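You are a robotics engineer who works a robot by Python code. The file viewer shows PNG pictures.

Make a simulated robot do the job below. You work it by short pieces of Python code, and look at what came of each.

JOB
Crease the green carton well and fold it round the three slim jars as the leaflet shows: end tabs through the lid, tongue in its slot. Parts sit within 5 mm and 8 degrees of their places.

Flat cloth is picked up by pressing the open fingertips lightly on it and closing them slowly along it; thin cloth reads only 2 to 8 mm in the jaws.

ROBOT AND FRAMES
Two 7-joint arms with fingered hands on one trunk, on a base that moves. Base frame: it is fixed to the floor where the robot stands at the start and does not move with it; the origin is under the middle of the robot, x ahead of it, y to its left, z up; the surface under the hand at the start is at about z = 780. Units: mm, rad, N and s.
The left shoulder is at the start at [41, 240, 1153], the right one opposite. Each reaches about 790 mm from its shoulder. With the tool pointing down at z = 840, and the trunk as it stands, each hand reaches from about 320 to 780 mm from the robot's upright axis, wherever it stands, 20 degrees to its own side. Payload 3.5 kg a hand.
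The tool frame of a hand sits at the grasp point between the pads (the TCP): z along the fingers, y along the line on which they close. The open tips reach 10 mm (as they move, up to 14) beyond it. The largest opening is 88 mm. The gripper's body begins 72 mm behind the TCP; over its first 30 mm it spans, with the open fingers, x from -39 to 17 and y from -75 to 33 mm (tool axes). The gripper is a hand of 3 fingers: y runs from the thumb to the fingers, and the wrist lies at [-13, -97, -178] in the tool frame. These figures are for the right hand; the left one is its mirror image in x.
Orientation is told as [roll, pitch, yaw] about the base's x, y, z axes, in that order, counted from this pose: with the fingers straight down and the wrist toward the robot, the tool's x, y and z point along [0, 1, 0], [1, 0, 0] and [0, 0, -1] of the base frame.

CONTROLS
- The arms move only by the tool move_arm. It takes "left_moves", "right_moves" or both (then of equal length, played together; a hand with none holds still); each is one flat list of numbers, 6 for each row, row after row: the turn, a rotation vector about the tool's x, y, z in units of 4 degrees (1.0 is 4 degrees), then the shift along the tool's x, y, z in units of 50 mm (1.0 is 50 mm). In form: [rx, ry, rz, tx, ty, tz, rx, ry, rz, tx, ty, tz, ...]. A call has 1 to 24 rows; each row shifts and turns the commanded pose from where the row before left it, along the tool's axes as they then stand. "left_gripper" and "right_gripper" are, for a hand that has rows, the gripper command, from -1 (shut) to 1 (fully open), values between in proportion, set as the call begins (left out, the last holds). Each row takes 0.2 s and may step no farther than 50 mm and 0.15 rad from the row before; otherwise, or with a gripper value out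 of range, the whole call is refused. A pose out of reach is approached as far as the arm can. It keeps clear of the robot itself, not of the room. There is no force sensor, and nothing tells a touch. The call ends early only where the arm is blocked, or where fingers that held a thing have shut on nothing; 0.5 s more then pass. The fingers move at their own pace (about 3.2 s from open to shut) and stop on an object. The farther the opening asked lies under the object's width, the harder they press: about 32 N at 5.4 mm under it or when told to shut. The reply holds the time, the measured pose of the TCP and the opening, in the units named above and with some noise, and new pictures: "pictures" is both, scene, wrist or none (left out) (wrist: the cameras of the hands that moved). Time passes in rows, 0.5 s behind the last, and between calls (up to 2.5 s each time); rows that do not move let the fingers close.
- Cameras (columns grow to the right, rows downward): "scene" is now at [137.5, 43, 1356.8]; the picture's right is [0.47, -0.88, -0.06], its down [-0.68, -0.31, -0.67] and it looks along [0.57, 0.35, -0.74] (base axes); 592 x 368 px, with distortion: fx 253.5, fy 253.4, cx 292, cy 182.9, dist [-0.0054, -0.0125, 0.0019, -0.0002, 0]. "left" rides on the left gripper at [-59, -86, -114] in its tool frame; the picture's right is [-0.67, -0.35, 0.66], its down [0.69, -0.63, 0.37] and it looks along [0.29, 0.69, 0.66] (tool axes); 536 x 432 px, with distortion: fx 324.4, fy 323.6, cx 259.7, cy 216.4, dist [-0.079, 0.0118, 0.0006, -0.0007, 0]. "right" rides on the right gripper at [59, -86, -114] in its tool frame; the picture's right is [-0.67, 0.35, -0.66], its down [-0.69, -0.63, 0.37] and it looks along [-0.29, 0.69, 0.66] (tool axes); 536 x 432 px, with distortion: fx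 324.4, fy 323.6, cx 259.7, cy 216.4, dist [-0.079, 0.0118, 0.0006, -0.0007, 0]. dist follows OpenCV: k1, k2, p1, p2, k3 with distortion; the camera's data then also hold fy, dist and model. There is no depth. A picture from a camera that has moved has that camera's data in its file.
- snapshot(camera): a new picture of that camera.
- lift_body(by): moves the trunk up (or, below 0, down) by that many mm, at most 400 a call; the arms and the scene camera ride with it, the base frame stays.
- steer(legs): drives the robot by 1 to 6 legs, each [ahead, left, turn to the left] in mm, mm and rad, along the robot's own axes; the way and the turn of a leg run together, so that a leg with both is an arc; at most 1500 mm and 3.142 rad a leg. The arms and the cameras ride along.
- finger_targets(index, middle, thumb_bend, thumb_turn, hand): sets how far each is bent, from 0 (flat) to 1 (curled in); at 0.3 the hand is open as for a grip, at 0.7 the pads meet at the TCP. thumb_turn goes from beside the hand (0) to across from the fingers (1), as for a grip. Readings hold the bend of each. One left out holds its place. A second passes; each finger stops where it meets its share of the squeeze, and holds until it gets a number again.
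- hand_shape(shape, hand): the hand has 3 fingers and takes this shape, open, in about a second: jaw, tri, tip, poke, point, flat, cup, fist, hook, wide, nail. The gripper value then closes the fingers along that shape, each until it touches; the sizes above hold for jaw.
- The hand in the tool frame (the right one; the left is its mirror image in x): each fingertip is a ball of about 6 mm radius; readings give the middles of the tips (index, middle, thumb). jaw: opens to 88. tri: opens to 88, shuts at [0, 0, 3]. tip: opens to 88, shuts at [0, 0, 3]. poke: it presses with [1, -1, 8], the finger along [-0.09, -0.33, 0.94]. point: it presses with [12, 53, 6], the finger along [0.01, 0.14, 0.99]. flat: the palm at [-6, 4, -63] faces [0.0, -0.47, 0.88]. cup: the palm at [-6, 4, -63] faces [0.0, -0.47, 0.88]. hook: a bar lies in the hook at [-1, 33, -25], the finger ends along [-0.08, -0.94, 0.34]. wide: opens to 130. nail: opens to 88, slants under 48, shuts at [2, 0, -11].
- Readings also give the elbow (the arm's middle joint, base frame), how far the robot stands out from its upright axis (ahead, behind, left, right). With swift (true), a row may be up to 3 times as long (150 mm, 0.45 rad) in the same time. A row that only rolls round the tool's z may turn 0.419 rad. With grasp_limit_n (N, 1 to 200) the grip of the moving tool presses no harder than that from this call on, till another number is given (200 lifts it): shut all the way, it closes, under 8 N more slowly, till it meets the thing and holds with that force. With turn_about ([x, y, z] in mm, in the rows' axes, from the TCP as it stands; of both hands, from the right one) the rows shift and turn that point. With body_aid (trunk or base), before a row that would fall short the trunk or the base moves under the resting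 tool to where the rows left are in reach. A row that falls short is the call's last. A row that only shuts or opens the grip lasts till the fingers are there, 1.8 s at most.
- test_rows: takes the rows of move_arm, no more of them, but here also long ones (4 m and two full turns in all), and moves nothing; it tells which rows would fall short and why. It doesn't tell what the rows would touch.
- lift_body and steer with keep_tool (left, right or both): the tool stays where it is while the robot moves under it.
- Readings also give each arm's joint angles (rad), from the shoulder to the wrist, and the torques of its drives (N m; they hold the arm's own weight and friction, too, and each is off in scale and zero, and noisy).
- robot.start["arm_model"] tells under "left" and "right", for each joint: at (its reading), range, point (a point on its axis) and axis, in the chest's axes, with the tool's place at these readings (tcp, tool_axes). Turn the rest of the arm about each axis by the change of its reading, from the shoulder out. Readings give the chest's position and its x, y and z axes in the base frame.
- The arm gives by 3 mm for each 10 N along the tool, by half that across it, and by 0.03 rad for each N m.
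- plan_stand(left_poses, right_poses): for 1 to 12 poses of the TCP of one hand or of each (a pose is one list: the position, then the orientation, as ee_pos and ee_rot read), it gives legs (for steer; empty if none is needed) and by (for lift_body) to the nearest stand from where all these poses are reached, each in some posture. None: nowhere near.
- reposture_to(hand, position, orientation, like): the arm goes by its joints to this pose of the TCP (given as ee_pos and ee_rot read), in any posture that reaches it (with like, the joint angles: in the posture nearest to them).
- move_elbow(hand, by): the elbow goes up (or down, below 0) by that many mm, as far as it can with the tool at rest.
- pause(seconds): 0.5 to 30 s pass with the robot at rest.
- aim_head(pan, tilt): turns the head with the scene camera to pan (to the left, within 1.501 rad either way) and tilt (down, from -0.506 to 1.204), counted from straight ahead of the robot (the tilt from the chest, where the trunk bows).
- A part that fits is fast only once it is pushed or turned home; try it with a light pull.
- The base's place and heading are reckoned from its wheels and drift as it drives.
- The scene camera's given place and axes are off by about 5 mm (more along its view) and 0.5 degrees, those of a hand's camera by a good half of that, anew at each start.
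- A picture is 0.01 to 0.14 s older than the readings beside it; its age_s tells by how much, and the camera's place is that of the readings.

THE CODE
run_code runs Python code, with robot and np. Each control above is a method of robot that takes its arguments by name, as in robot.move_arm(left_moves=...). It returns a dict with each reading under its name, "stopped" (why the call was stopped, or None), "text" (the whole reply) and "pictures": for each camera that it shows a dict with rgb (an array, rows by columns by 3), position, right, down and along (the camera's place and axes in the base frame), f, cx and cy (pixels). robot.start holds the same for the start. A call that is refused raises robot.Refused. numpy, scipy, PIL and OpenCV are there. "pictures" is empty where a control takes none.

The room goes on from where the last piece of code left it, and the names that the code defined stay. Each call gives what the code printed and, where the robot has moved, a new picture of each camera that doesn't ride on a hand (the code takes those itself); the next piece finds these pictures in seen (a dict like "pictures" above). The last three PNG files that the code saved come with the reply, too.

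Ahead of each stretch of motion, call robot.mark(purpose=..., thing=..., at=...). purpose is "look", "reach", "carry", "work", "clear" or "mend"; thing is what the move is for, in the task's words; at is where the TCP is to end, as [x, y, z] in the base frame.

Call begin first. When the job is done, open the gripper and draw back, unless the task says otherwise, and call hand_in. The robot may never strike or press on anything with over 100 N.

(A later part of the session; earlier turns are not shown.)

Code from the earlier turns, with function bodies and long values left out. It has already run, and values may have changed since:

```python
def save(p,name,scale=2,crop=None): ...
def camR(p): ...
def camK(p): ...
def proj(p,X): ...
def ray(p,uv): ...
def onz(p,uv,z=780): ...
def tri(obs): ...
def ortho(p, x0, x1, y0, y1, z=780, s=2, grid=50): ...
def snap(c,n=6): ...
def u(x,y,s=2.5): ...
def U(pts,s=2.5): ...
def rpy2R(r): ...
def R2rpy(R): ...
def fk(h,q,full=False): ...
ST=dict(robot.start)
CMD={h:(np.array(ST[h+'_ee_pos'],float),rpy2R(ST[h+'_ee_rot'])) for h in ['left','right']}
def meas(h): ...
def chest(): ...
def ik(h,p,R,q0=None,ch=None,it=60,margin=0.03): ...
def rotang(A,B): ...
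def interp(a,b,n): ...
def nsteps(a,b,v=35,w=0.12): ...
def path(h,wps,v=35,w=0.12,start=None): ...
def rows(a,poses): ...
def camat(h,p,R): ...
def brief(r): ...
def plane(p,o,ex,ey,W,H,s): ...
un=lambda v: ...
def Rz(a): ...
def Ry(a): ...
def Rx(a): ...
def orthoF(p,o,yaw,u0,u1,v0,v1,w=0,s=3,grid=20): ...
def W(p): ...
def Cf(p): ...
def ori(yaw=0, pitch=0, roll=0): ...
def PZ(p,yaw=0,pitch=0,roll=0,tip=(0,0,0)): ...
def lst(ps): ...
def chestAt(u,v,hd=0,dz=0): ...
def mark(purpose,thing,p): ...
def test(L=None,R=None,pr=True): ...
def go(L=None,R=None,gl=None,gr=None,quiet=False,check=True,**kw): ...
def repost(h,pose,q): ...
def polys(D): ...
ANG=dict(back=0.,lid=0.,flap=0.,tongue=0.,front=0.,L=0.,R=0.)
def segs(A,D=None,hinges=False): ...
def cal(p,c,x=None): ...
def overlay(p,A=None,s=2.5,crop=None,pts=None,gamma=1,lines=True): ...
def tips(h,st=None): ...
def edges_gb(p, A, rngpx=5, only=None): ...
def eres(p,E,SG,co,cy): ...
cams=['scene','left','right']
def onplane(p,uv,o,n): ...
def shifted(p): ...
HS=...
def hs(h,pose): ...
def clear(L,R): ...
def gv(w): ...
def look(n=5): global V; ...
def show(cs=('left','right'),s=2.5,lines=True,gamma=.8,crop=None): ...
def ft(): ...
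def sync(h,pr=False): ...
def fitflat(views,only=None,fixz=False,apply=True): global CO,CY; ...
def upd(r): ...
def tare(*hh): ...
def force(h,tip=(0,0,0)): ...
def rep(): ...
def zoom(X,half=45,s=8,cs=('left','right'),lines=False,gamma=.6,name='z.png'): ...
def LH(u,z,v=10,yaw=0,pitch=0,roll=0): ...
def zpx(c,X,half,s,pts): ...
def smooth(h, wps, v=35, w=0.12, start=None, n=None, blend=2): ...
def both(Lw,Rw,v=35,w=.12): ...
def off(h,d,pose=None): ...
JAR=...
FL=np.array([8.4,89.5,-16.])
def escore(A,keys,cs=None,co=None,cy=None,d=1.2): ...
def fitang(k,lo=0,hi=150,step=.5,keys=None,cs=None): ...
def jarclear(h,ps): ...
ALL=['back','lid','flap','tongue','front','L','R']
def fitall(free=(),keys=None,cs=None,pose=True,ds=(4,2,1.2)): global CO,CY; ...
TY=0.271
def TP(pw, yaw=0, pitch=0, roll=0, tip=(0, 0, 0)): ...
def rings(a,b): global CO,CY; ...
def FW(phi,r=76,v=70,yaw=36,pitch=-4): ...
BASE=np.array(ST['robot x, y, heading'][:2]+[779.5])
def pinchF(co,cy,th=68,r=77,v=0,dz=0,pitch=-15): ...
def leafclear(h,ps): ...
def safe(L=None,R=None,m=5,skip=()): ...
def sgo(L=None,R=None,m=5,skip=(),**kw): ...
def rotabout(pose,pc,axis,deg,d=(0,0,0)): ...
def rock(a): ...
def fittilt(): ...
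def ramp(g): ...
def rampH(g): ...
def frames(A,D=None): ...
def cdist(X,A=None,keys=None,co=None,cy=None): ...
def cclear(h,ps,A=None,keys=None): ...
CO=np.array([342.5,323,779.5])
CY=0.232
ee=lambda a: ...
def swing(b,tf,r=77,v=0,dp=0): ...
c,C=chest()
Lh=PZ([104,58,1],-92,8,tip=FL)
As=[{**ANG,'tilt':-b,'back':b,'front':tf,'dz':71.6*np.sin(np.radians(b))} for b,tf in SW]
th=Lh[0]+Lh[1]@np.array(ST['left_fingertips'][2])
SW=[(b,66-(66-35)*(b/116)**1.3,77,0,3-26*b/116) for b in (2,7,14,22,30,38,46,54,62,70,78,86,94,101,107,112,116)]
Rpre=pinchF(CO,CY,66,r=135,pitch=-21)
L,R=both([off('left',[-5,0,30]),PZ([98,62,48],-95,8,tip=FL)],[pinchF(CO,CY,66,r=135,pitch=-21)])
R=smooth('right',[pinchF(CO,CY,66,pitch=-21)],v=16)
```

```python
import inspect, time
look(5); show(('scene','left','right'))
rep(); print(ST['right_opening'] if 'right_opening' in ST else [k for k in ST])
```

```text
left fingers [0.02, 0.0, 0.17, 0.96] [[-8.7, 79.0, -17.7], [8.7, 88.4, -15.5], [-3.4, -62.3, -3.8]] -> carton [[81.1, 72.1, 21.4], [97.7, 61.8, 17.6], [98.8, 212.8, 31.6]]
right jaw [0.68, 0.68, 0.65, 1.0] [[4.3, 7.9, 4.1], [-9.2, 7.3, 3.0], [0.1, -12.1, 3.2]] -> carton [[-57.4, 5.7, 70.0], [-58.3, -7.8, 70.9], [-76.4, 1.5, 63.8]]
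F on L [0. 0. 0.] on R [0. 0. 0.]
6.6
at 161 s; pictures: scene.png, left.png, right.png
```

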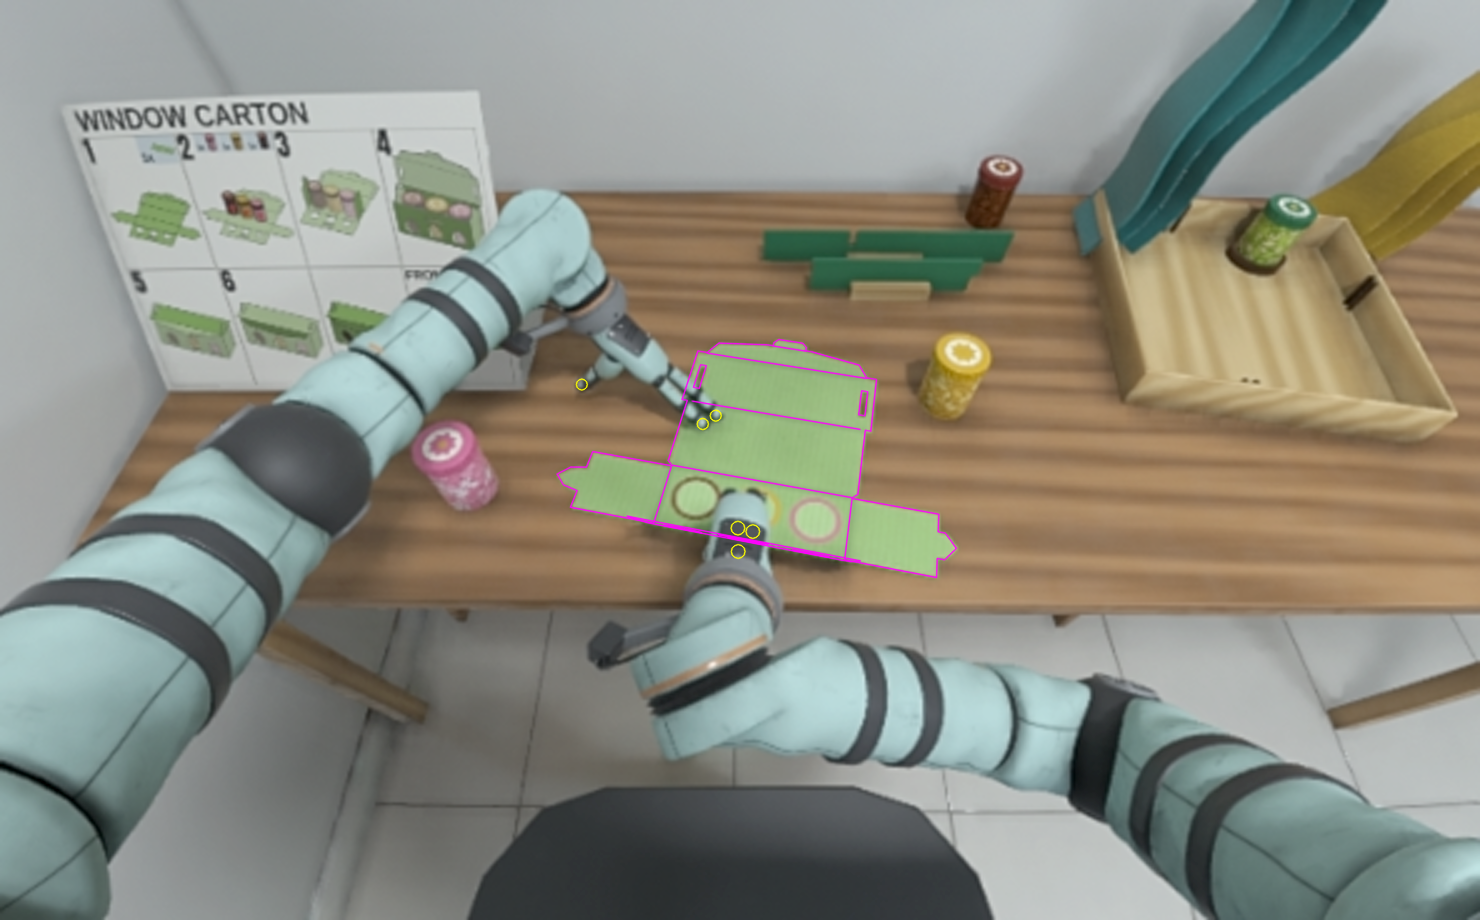

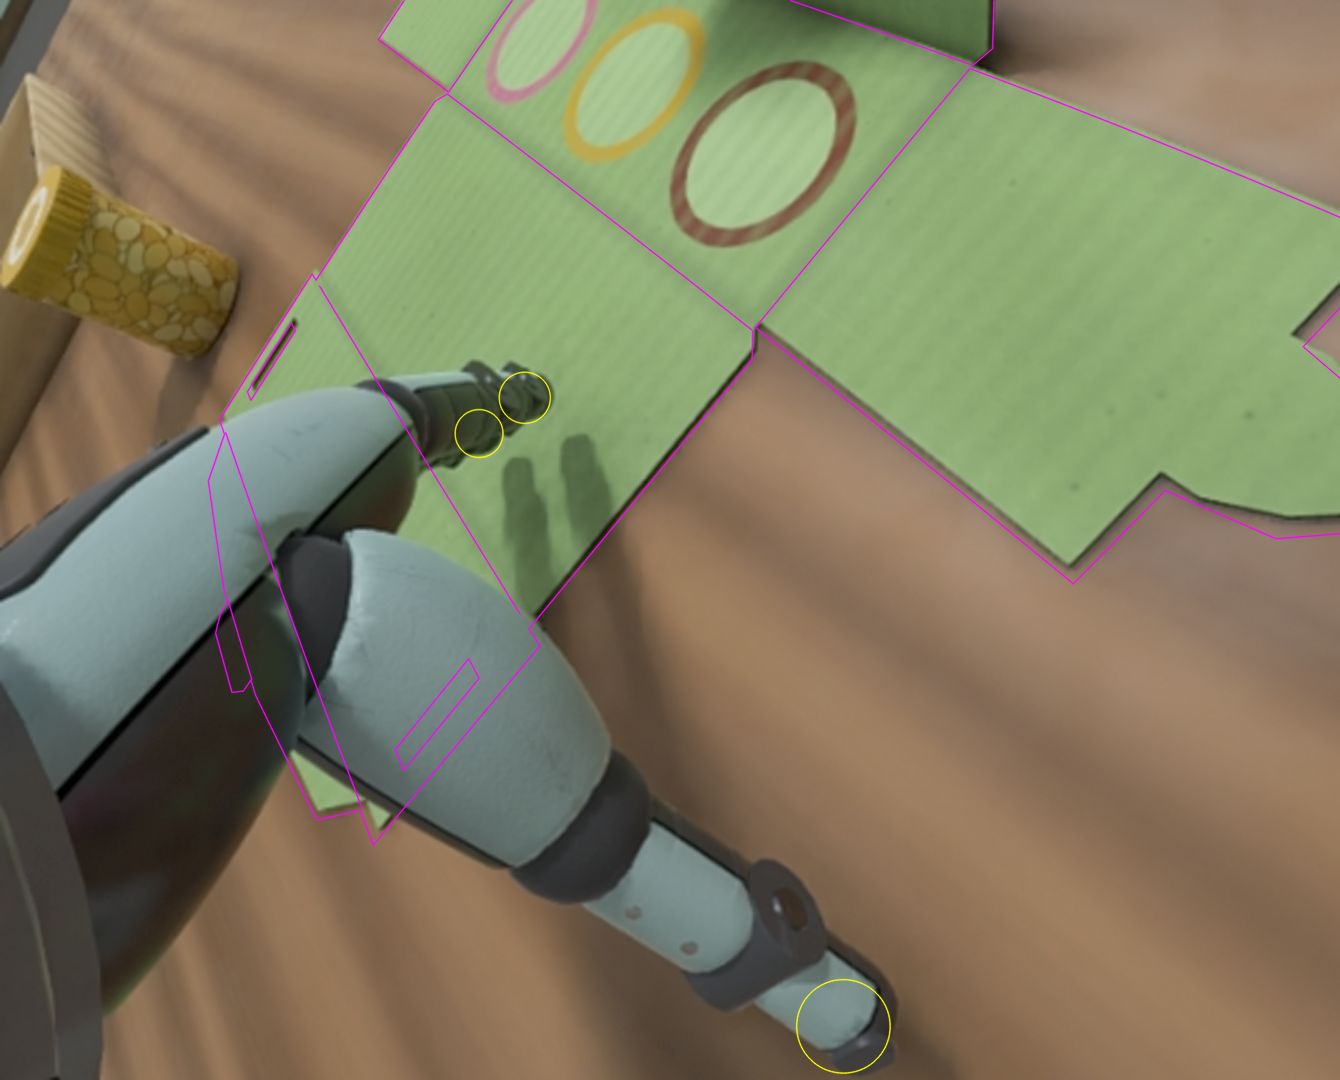

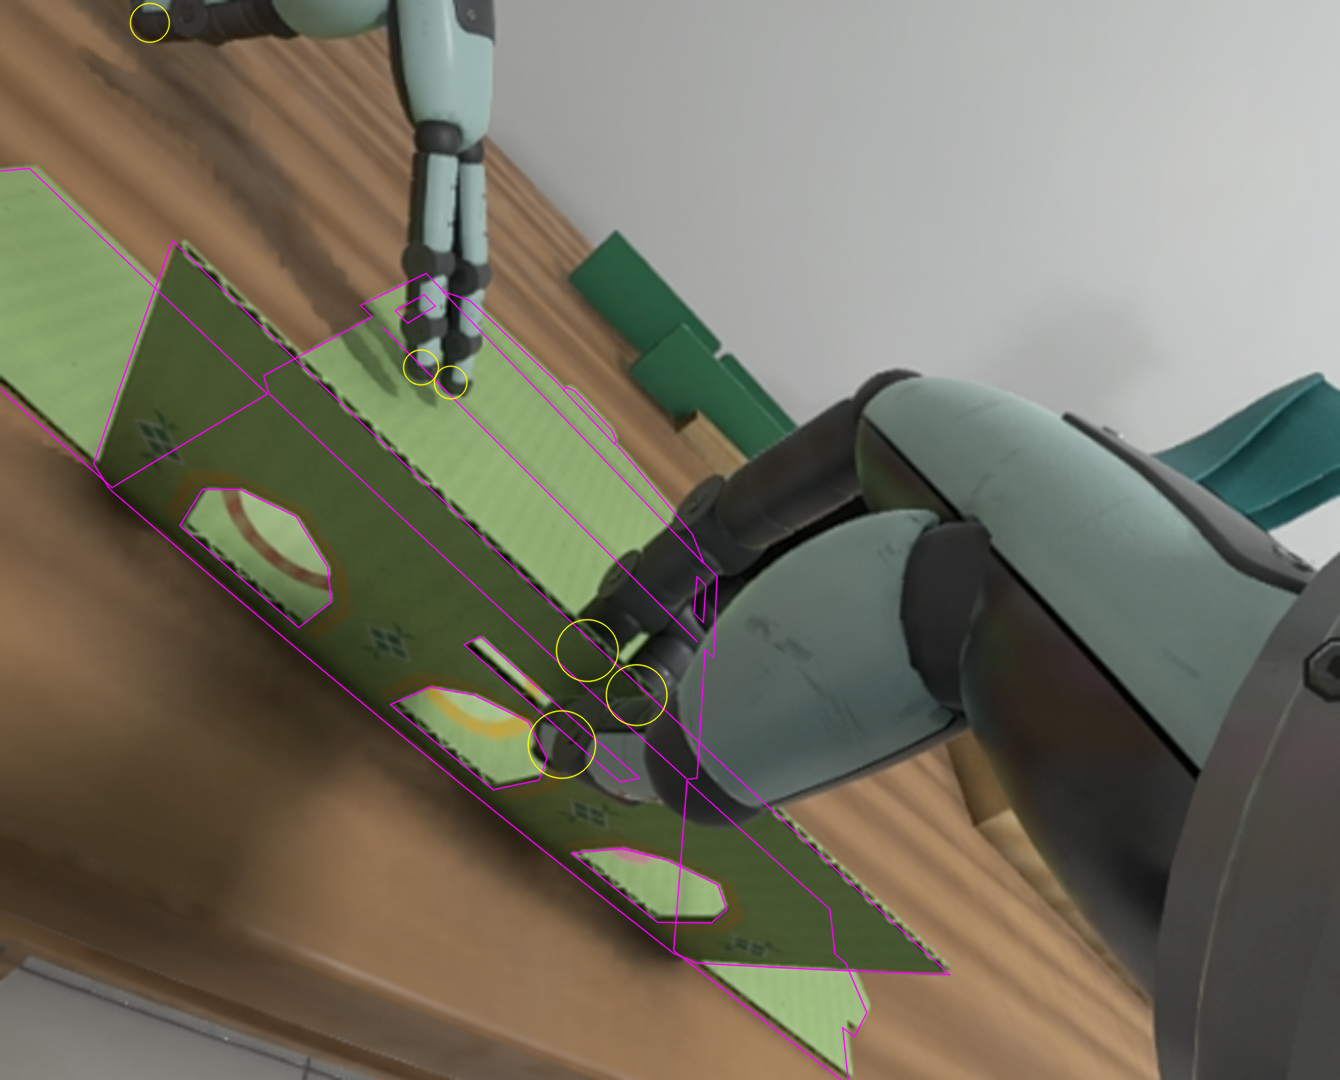

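```python
pl=PZ([98,60,0.5],-95,10,tip=FL)
mark('work','green carton: hold the back wall down to crease it',pl[0])
L=[PZ([98,60,z],-95,10,tip=FL) for z in (11,6,3,0.5)]
r=go(L,[CMD['right']]*4,quiet=True)
rep(); print(ST['right_opening'])
look(3); show(('left','right'),s=2)
```

```text
left fingers [0.0, 0.0, 0.17, 0.96] [[-9.2, 80.6, -18.2], [10.3, 91.1, -19.1], [-3.4, -62.3, -3.8]] -> carton [[79.9, 68.9, 6.6], [98.4, 56.8, 5.8], [98.0, 211.3, 14.9]]
right jaw [0.7, 0.71, 0.69, 1.0] [[6.6, 1.9, 3.3], [-9.4, 3.3, 2.8], [-0.5, -6.7, 2.5]] -> carton [[-63.5, 8.1, 68.7], [-62.3, -7.9, 69.7], [-71.8, 1.0, 66.4]]
F on L [0.5 2.9 6.3] on R [-0.  -0.6  0. ]
0.0
at 162 s; pictures: scene, left.png, right.png
```

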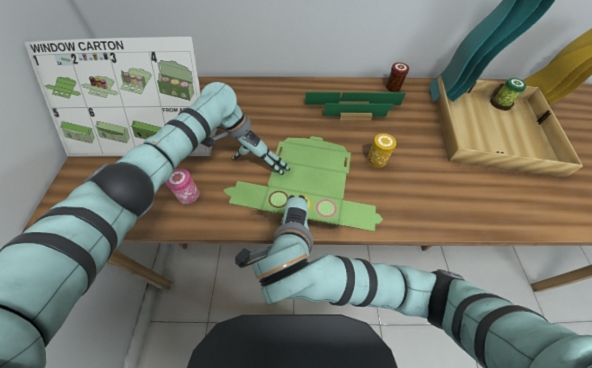

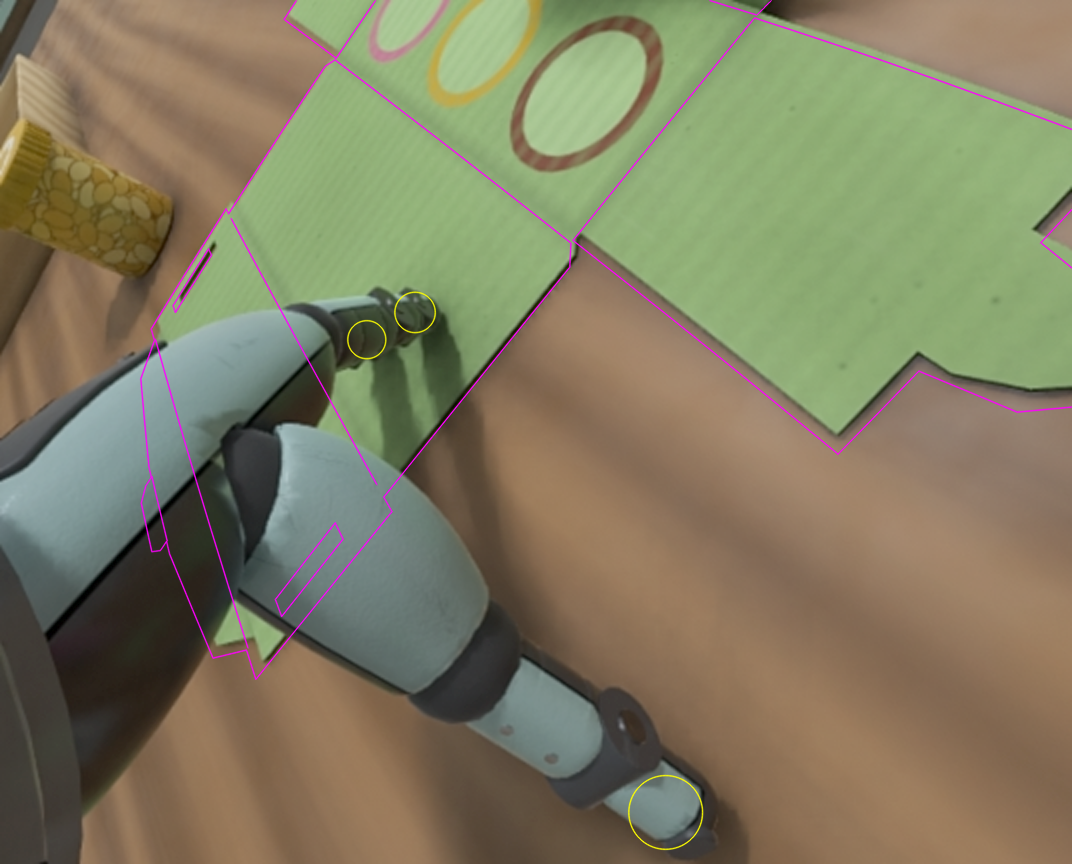

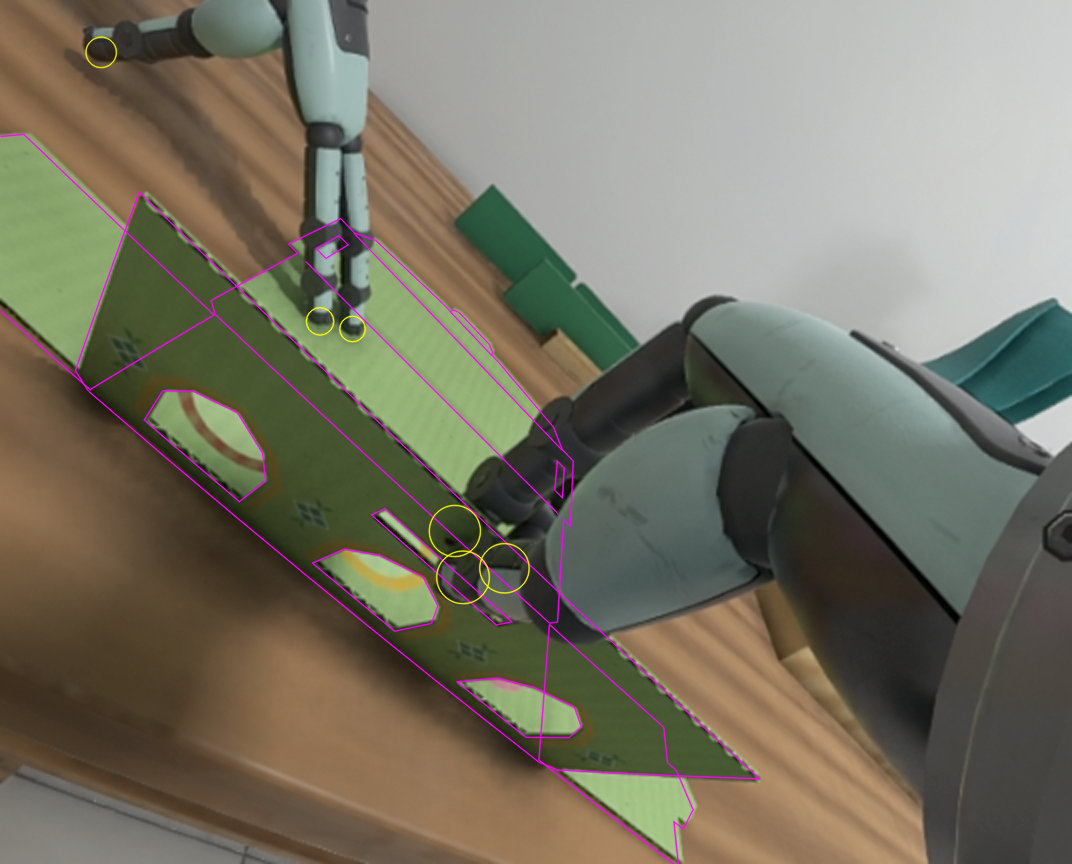

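```python
Rp=[swing(*s) for s in SW]
mark('work','green carton: crease the back fold',Rp[-1][0])
r=sgo(None,Rp[:10])
rep()
def setswing(b,tf):
    # express the swung state with tilt about the back hinge
    A=dict(ANG);A.update(back=b,front=tf,tilt=-b);return A
look(3)
CO_flat=CO.copy();CY_flat=CY
def useswing(b,tf):
    global CO
    ANG.update(back=b,front=tf,tilt=-b,dz=71.6*np.sin(np.radians(b)))
    CO=CO_flat+Rz(CY)@np.array([71.6*(1-np.cos(np.radians(b))),0,0])
useswing(70,50); show(('scene','left','right'),s=2); CO=CO_flat.copy()
```

```text
left fingers [0.0, 0.0, 0.17, 0.96] [[-10.1, 80.0, -19.1], [7.6, 91.5, -20.2], [-3.4, -62.3, -3.8]] -> carton [[79.3, 69.2, 7.4], [95.9, 56.2, 6.7], [98.3, 211.0, 14.8]]
right jaw [0.7, 0.71, 0.68, 1.0] [[6.6, 1.9, 3.3], [-9.4, 3.3, 2.8], [1.1, -6.7, 1.6]] -> carton [[48.4, 8.3, 130.4], [49.9, -7.7, 130.5], [40.7, 2.9, 134.6]]
F on L [0.4 2.2 6.2] on R [-0.5 -3.4 -3.8]
at 165 s; pictures: scene, scene.png, left.png, right.png
```

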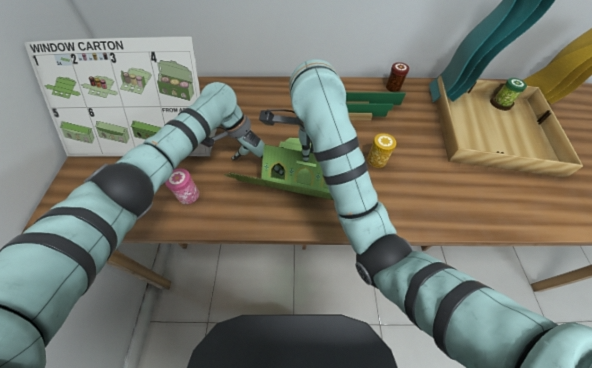

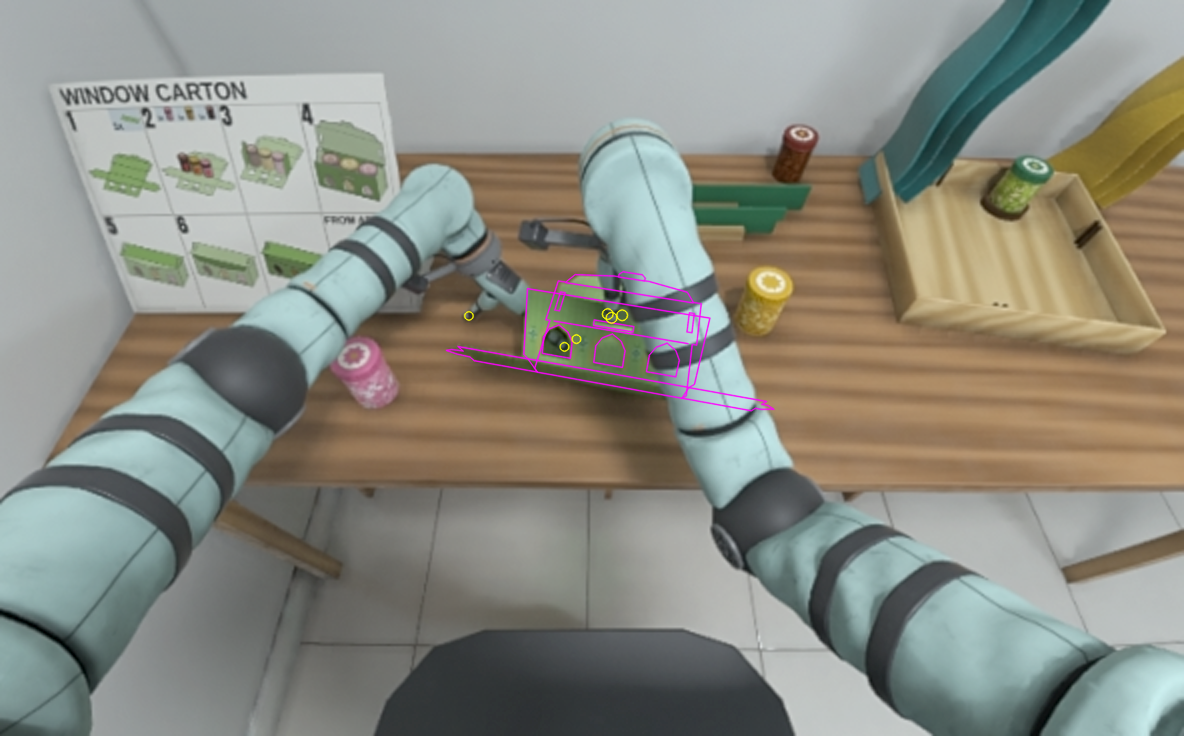

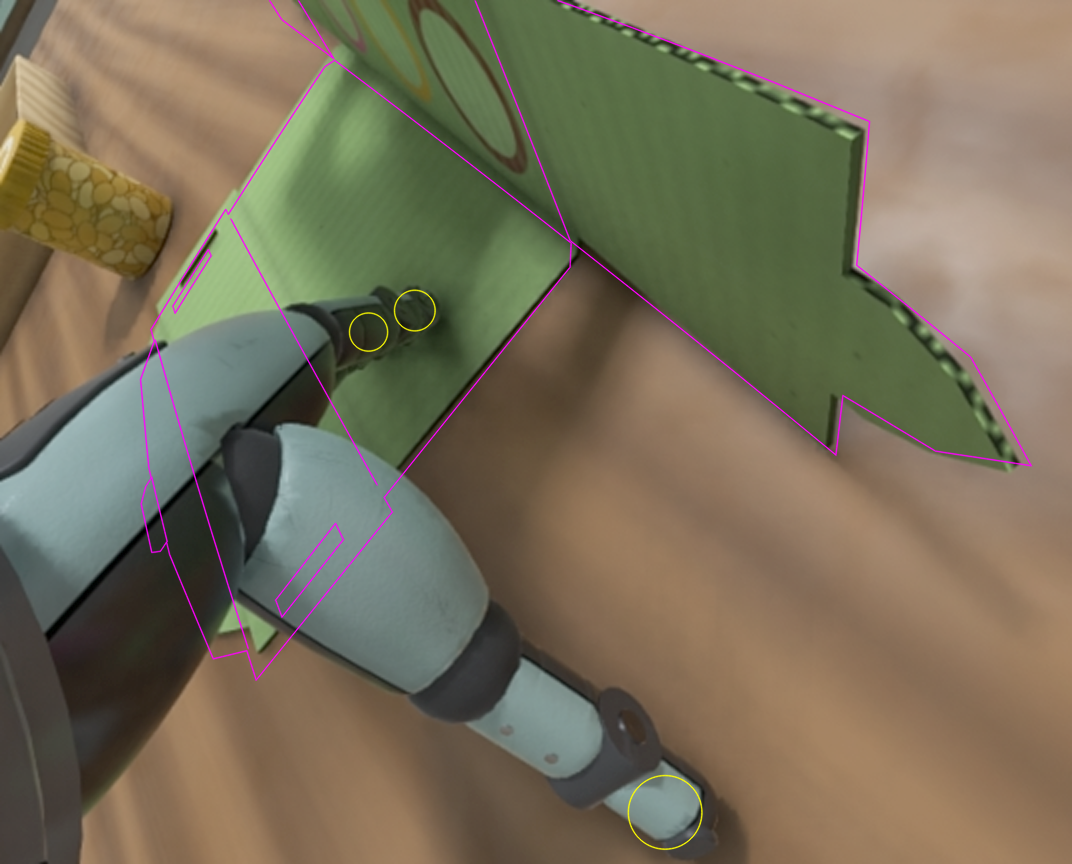

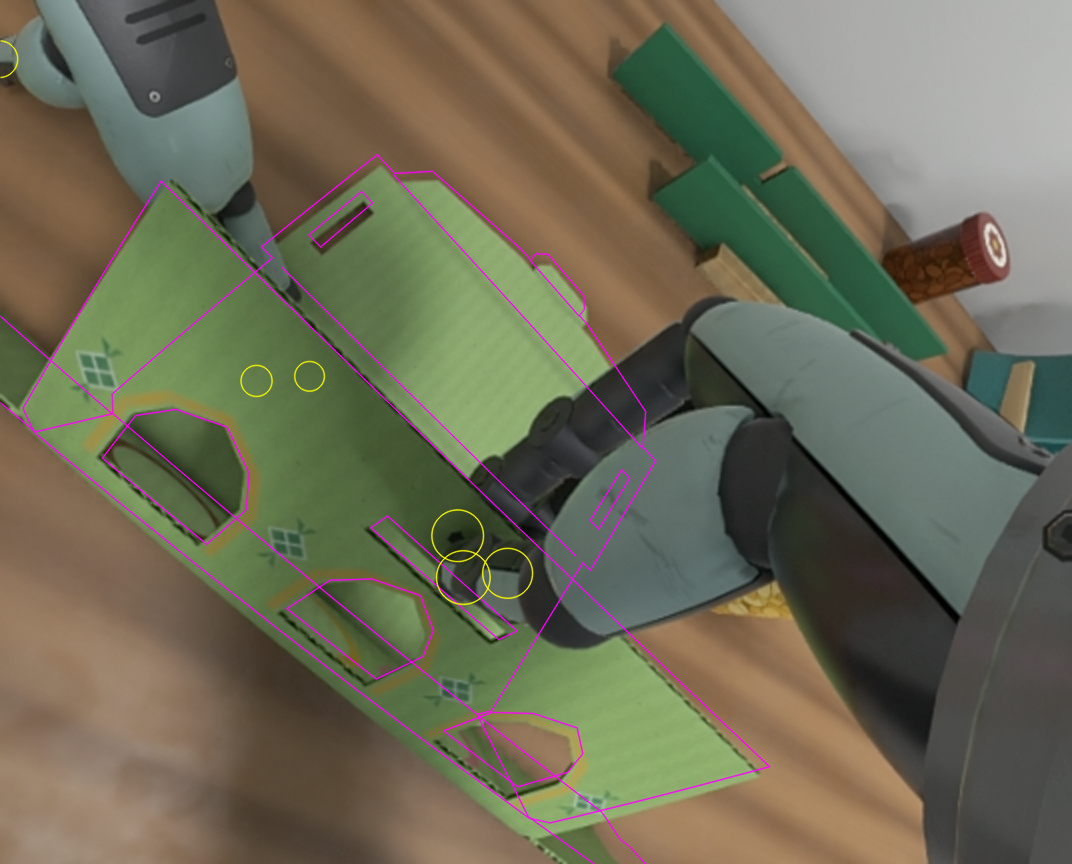

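```python
r=sgo(None,Rp[10:])
rep()
look(5)
useswing(116,35)
try:
    fitall(['back','front','tilt','dz','roll'])
finally:
    show(('scene','left','right'),s=2); CO_sw,CY_sw,ANG_sw=CO.copy(),CY,dict(ANG); CO=CO_flat.copy(); CY=CY_flat
```

```text
left fingers [0.0, 0.0, 0.17, 0.96] [[-10.6, 80.1, -19.1], [9.6, 90.9, -17.8], [-3.4, -62.3, -3.8]] -> carton [[79.0, 69.8, 8.7], [98.3, 57.7, 5.8], [98.3, 211.7, 16.0]]
right jaw [0.7, 0.71, 0.69, 1.0] [[4.1, 2.4, 3.8], [-9.1, 3.0, 2.8], [-1.2, -8.1, 1.9]] -> carton [[133.5, 5.4, 99.0], [134.6, -7.8, 99.4], [126.4, 0.1, 107.0]]
F on L [1.2 0.8 6. ] on R [ -2.4  -0.9 -10.1]
shift [ 0.2 -1.3  1.3] {'back': 116.2, 'front': 35.6, 'tilt': -116.0, 'dz': 64.1, 'roll': -0.2} CO [449.007 319.228 779.502] 0.093
at 167 s; pictures: scene, scene.png, left.png, right.png
```

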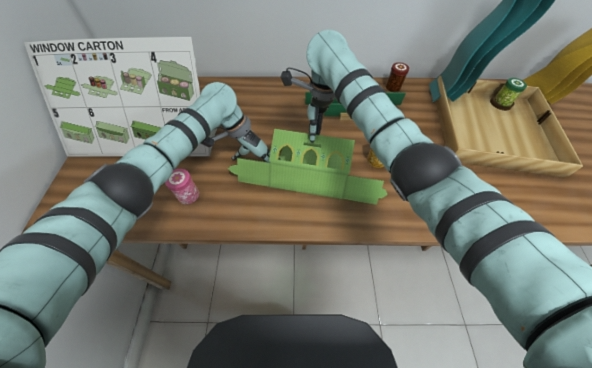

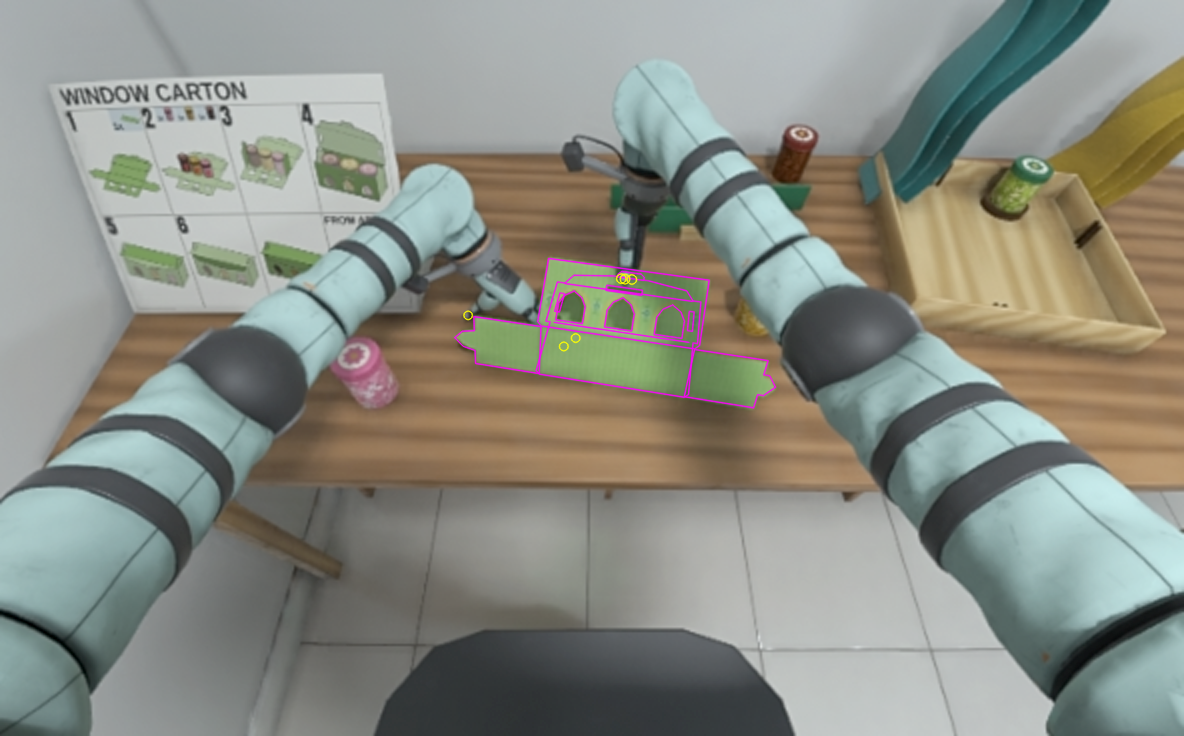

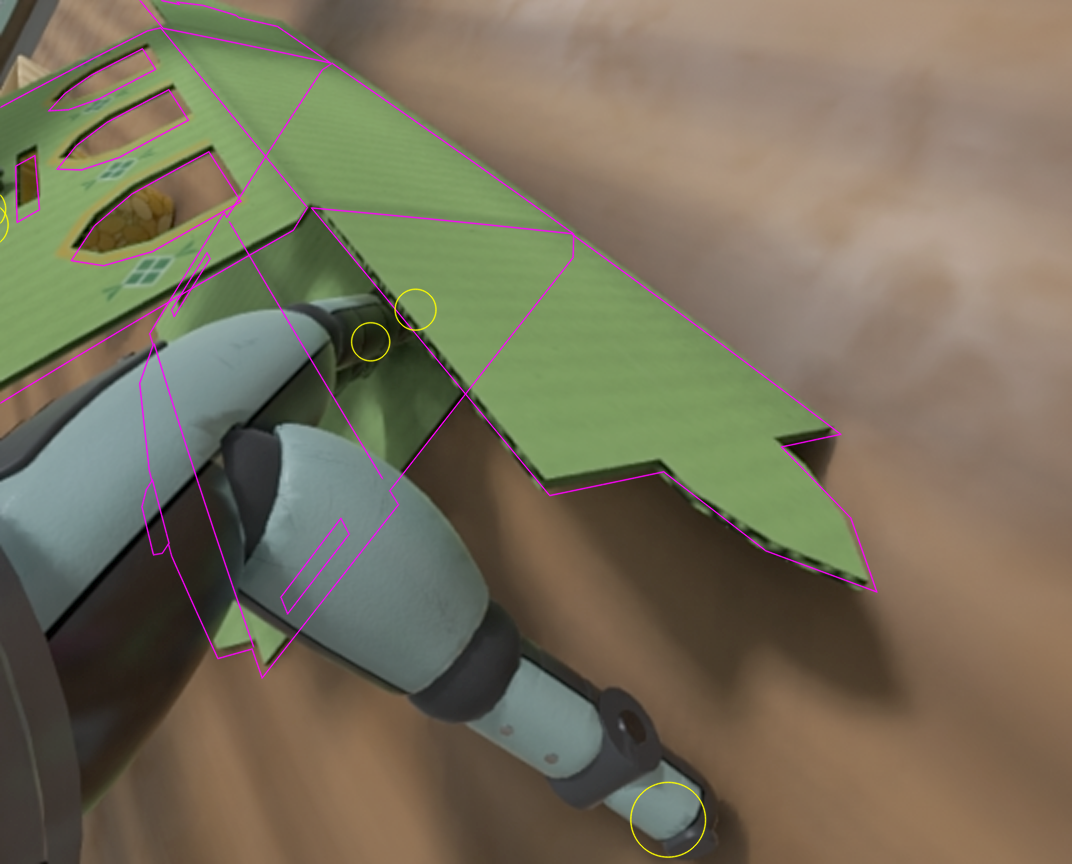

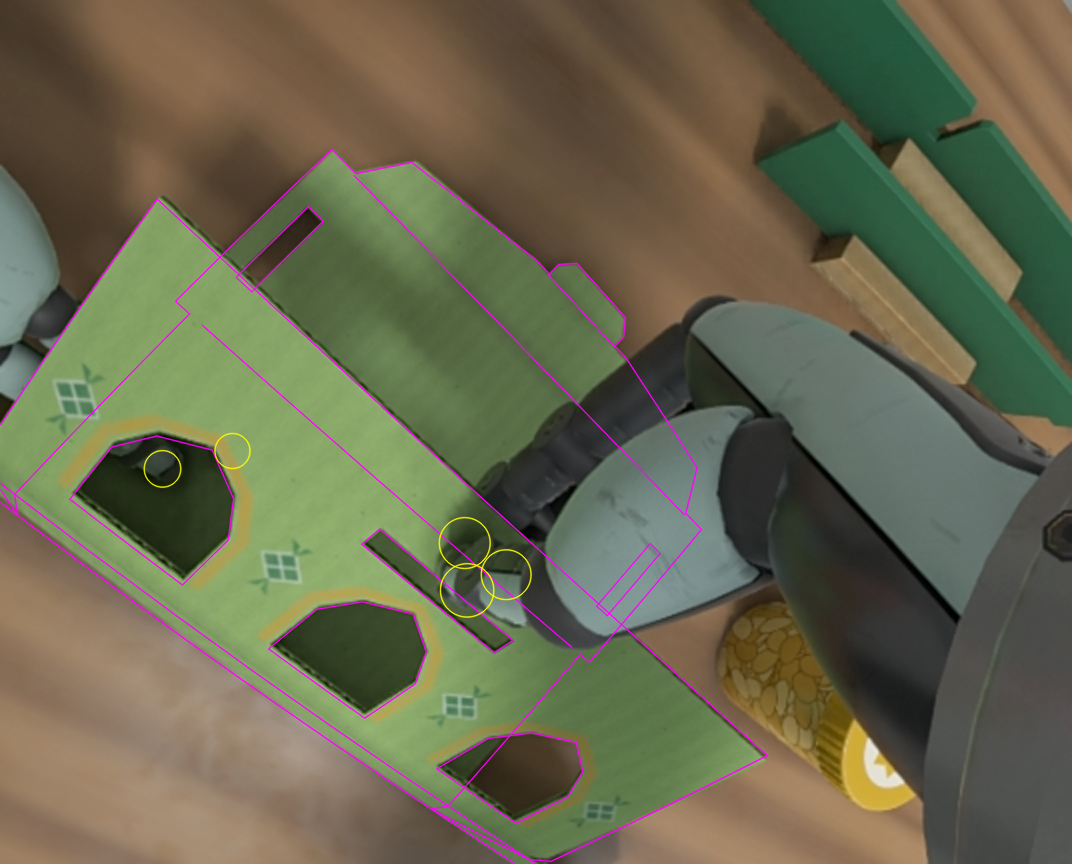

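```python
r=upd(robot.pause(seconds=10))
print(JAR,BASE,ALL)
```

```text
{'yellow': array([541.565, 143.676, 864.66 ]), 'pink': array([291.642, 602.61 , 861.421]), 'red': array([895.819, 120.556, 861.147])} [-90.2 211.  779.5] ['back', 'lid', 'flap', 'tongue', 'front', 'L', 'R']
at 177 s; pictures: scene
```

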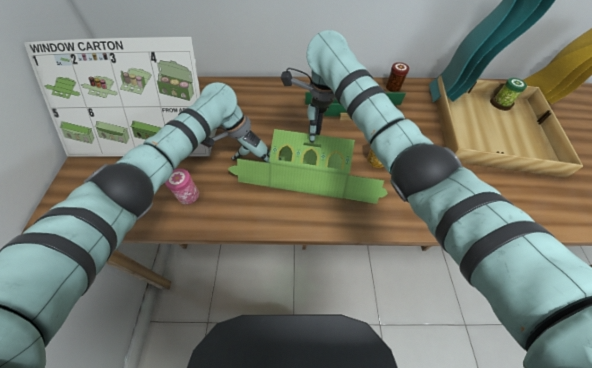

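```python
HD=0.279
def RW(a,l,z=0): return np.array([BASE[0],BASE[1],779.5])+Rz(HD)@np.array([a,l,z],float)
def WR(p): return (np.array(p)-np.array([BASE[0],BASE[1],779.5]))@Rz(HD)
print('divider stand front',WR(onz(V['scene'],U([855,299],2.5),779.5)),WR(onz(V['scene'],U([810,290],2.5),779.5)))
CY1=0.093;CO1=CO_sw-Rz(CY1)@np.array([71.6*(1-np.cos(np.radians(116))),0,0]);print(CO1,CO_flat)
CO2=RW(480,-45);CY2=TY
def fr(f): return CO_flat+(CO2-CO_flat)*f,CY_flat+(CY2-CY_flat)*f
def swingF(f,b):
    global CO,CY
    s=(CO,CY);CO,CY=fr(f);bs=[0]+[x[0] for x in SW]
    tf=np.interp(b,bs,[66]+[x[1] for x in SW]);dp=np.interp(b,bs,[3]+[x[4] for x in SW])
    p=swing(b,tf,77,0,dp);CO,CY=s;return p,tf
def state(f,b,back,tf,**k):
    co,cy=fr(f);A=dict(back=back,lid=0,flap=0,tongue=0,front=tf,L=0,R=0,tilt=-b,dz=71.6*np.sin(np.radians(b)),roll=0);A.update(k)
    return A,co+Rz(cy)@np.array([71.6*(1-np.cos(np.radians(b))),0,0]),cy
def inF(f,*a,**k):
    global CO,CY
    s=(CO,CY);CO,CY=fr(f);p=PZ(*a,**k);CO,CY=s;return p
L=[CMD['left']]*5+smooth('left',[inF(0,[98,64,14],-95,10,tip=FL),inF(0,[98,122,30],-92,10,tip=FL),inF(0,[75,140,98],-85,10,tip=FL),inF(0,[-5,140,102],-70,10,tip=FL),inF(1,[-45,150,70],-57,10,tip=FL),inF(1,[-16,152,20],-55,10,tip=FL),inF(1,[-12,150,9],-55,10,tip=FL)],v=28)
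n=len(L);print(n)
bs=np.interp(np.arange(n),[0,1,5,6,n-8,n-1],[112,104,74,70,68,50]);fs=np.interp(np.arange(n),[n-9,n-1],[0,1]);fs=fs*fs*(3-2*fs)
Rr=[swingF(f,b) for f,b in zip(fs,bs)];R=[x[0] for x in Rr]
for i in range(n):
    A,co,cy=state(fs[i],bs[i],max(bs[i],62),Rr[i][1])
    d=cdist(hs('left',L[i]),A,None,co,cy);print(i,round(bs[i]),round(fs[i],2),{k:(round((v-HS[:,3]).min()),int((v-HS[:,3]).argmin())) for k,v in d.items() if (v-HS[:,3]).min()<25}, {k:round(min(v.min() for v in cdist(np.array([J-[0,0,z] for z in (0,40,80)]),A,None,co,cy).values())-28) for k,J in JAR.items() if k!='red'})
print(clear(L,R),jarclear('left',L),leafclear('left',L),jarclear('right',R));test(L,R);print(HS)
```

```text
divider stand front [[ 757.323 -158.794    0.   ]] [[ 773.991 -101.878    0.   ]]
[346.465 309.664 779.502] [345.949 313.181 779.502]
22
0 112 0.0 {'back': (12, 13), 'lid': (21, 14), 'front': (10, 4), 'L': (15, 4)} {'yellow': 48, 'pink': 86}
1 104 0.0 {'back': (12, 13), 'lid': (21, 14), 'front': (16, 4), 'L': (24, 4)} {'yellow': 48, 'pink': 84}
2 96 0.0 {'back': (12, 13), 'lid': (21, 14), 'front': (24, 4)} {'yellow': 48, 'pink': 81}
3 89 0.0 {'back': (12, 13), 'lid': (21, 14)} {'yellow': 48, 'pink': 78}
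4 82 0.0 {'back': (12, 13), 'lid': (21, 14)} {'yellow': 48, 'pink': 74}
5 74 0.0 {} {'yellow': 48, 'pink': 71}
6 70 0.0 {} {'yellow': 48, 'pink': 69}
7 70 0.0 {} {'yellow': 48, 'pink': 69}
8 70 0.0 {} {'yellow': 48, 'pink': 68}
9 69 0.0 {} {'yellow': 48, 'pink': 68}
10 69 0.0 {} {'yellow': 48, 'pink': 68}
11 69 0.0 {} {'yellow': 48, 'pink': 68}
12 68 0.0 {} {'yellow': 48, 'pink': 68}
13 68 0.0 {} {'yellow': 48, 'pink': 68}
14 68 0.04 {} {'yellow': 48, 'pink': 68}
15 65 0.16 {} {'yellow': 51, 'pink': 68}
16 63 0.32 {} {'yellow': 53, 'pink': 69}
17 60 0.5 {} {'yellow': 55, 'pink': 70}
18 58 0.68 {} {'yellow': 57, 'pink': 72}
19 55 0.84 {} {'yellow': 57, 'pink': 75}
20 53 0.96 {} {'yellow': 51, 'pink': 77}
21 50 1.0 {'L': (20, 12)} {'yellow': 48, 'pink': 77}
(91.1, 0, [0, 8]) {'yellow': 256, 'pink': 39, 'red': 506} 49 {'yellow': 137, 'pink': 259, 'red': 378}
every row is in reach
left fingertips at the last pose, as now bent (base frame): [[313.0, 432.0, 794.0], [335.0, 441.0, 791.0], [207.0, 529.0, 803.0]]
right fingertips at the last pose, as now bent (base frame): [[394.0, 309.0, 907.0], [398.0, 295.0, 907.0], [386.0, 302.0, 910.0]]
[[ -13.  -97. -178.   52.]
 [ -13.  -66. -137.   40.]
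 [  -6.  -40. -108.   24.]
 [  -4.  -15.  -90.   24.]
 [  -3.    8.  -76.   22.]
 [   3.  -28.  -72.   17.]
 [   2.  -38.  -48.   14.]
 [   0.  -46.  -22.    9.]
 [  64.  -96. -124.   24.]
 [  35.  -85. -132.   16.]
 [  45. -115. -150.   14.]
 [   6.   30.  -52.    9.]
 [ -12.   32.  -54.    9.]
 [   6.   42.  -28.    8.]
 [ -11.   48.  -30.    8.]]
at 177 s; pictures: scene
```

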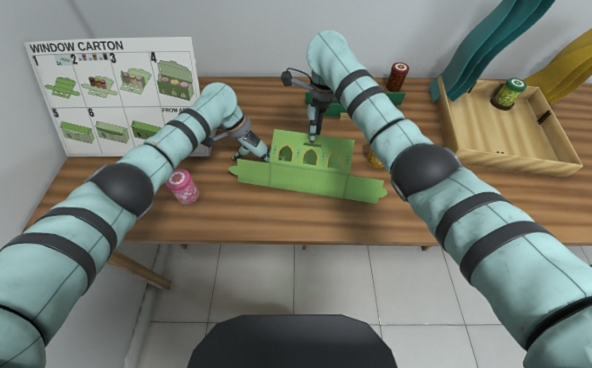

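```python
mark('reach','green carton: left end wall',L[-1][0])
r=sgo(L,R)
look(5)
A,CO,CY=state(1,50,62,Rr[-1][1]);ANG.update(A)
try:
    fitall(['back','front','tilt','dz','roll'],ds=(6,4,2,1.2))
finally:
    show(('scene','left','right'),s=2)
CO,CY=CO2.copy(),CY2; rep()
```

```text
near {'lpink': 39}
shift [5.4 1.8 0.4] {'back': 61.1, 'front': 57.8, 'tilt': -50.0, 'dz': 45.9, 'roll': 5.1} CO [413.024 310.005 779.5  ] 0.279
left fingers [0.0, 0.0, 0.17, 0.96] [[-11.2, 81.3, -21.3], [9.0, 90.4, -17.3], [-3.4, -62.3, -3.8]] -> carton [[-33.7, 144.4, 16.6], [-12.4, 149.2, 11.0], [-110.0, 267.3, 24.6]]
right jaw [0.7, 0.71, 0.69, 1.0] [[5.3, 3.0, 3.5], [-7.9, 3.2, 2.5], [1.8, -6.8, 1.7]] -> carton [[12.0, 6.3, 128.9], [12.3, -6.9, 129.9], [2.5, 2.8, 132.0]]
F on L [-0.7  0.   1.3] on R [-0.3 -0.2 -2.4]
at 181 s; pictures: scene, scene.png, left.png, right.png
```

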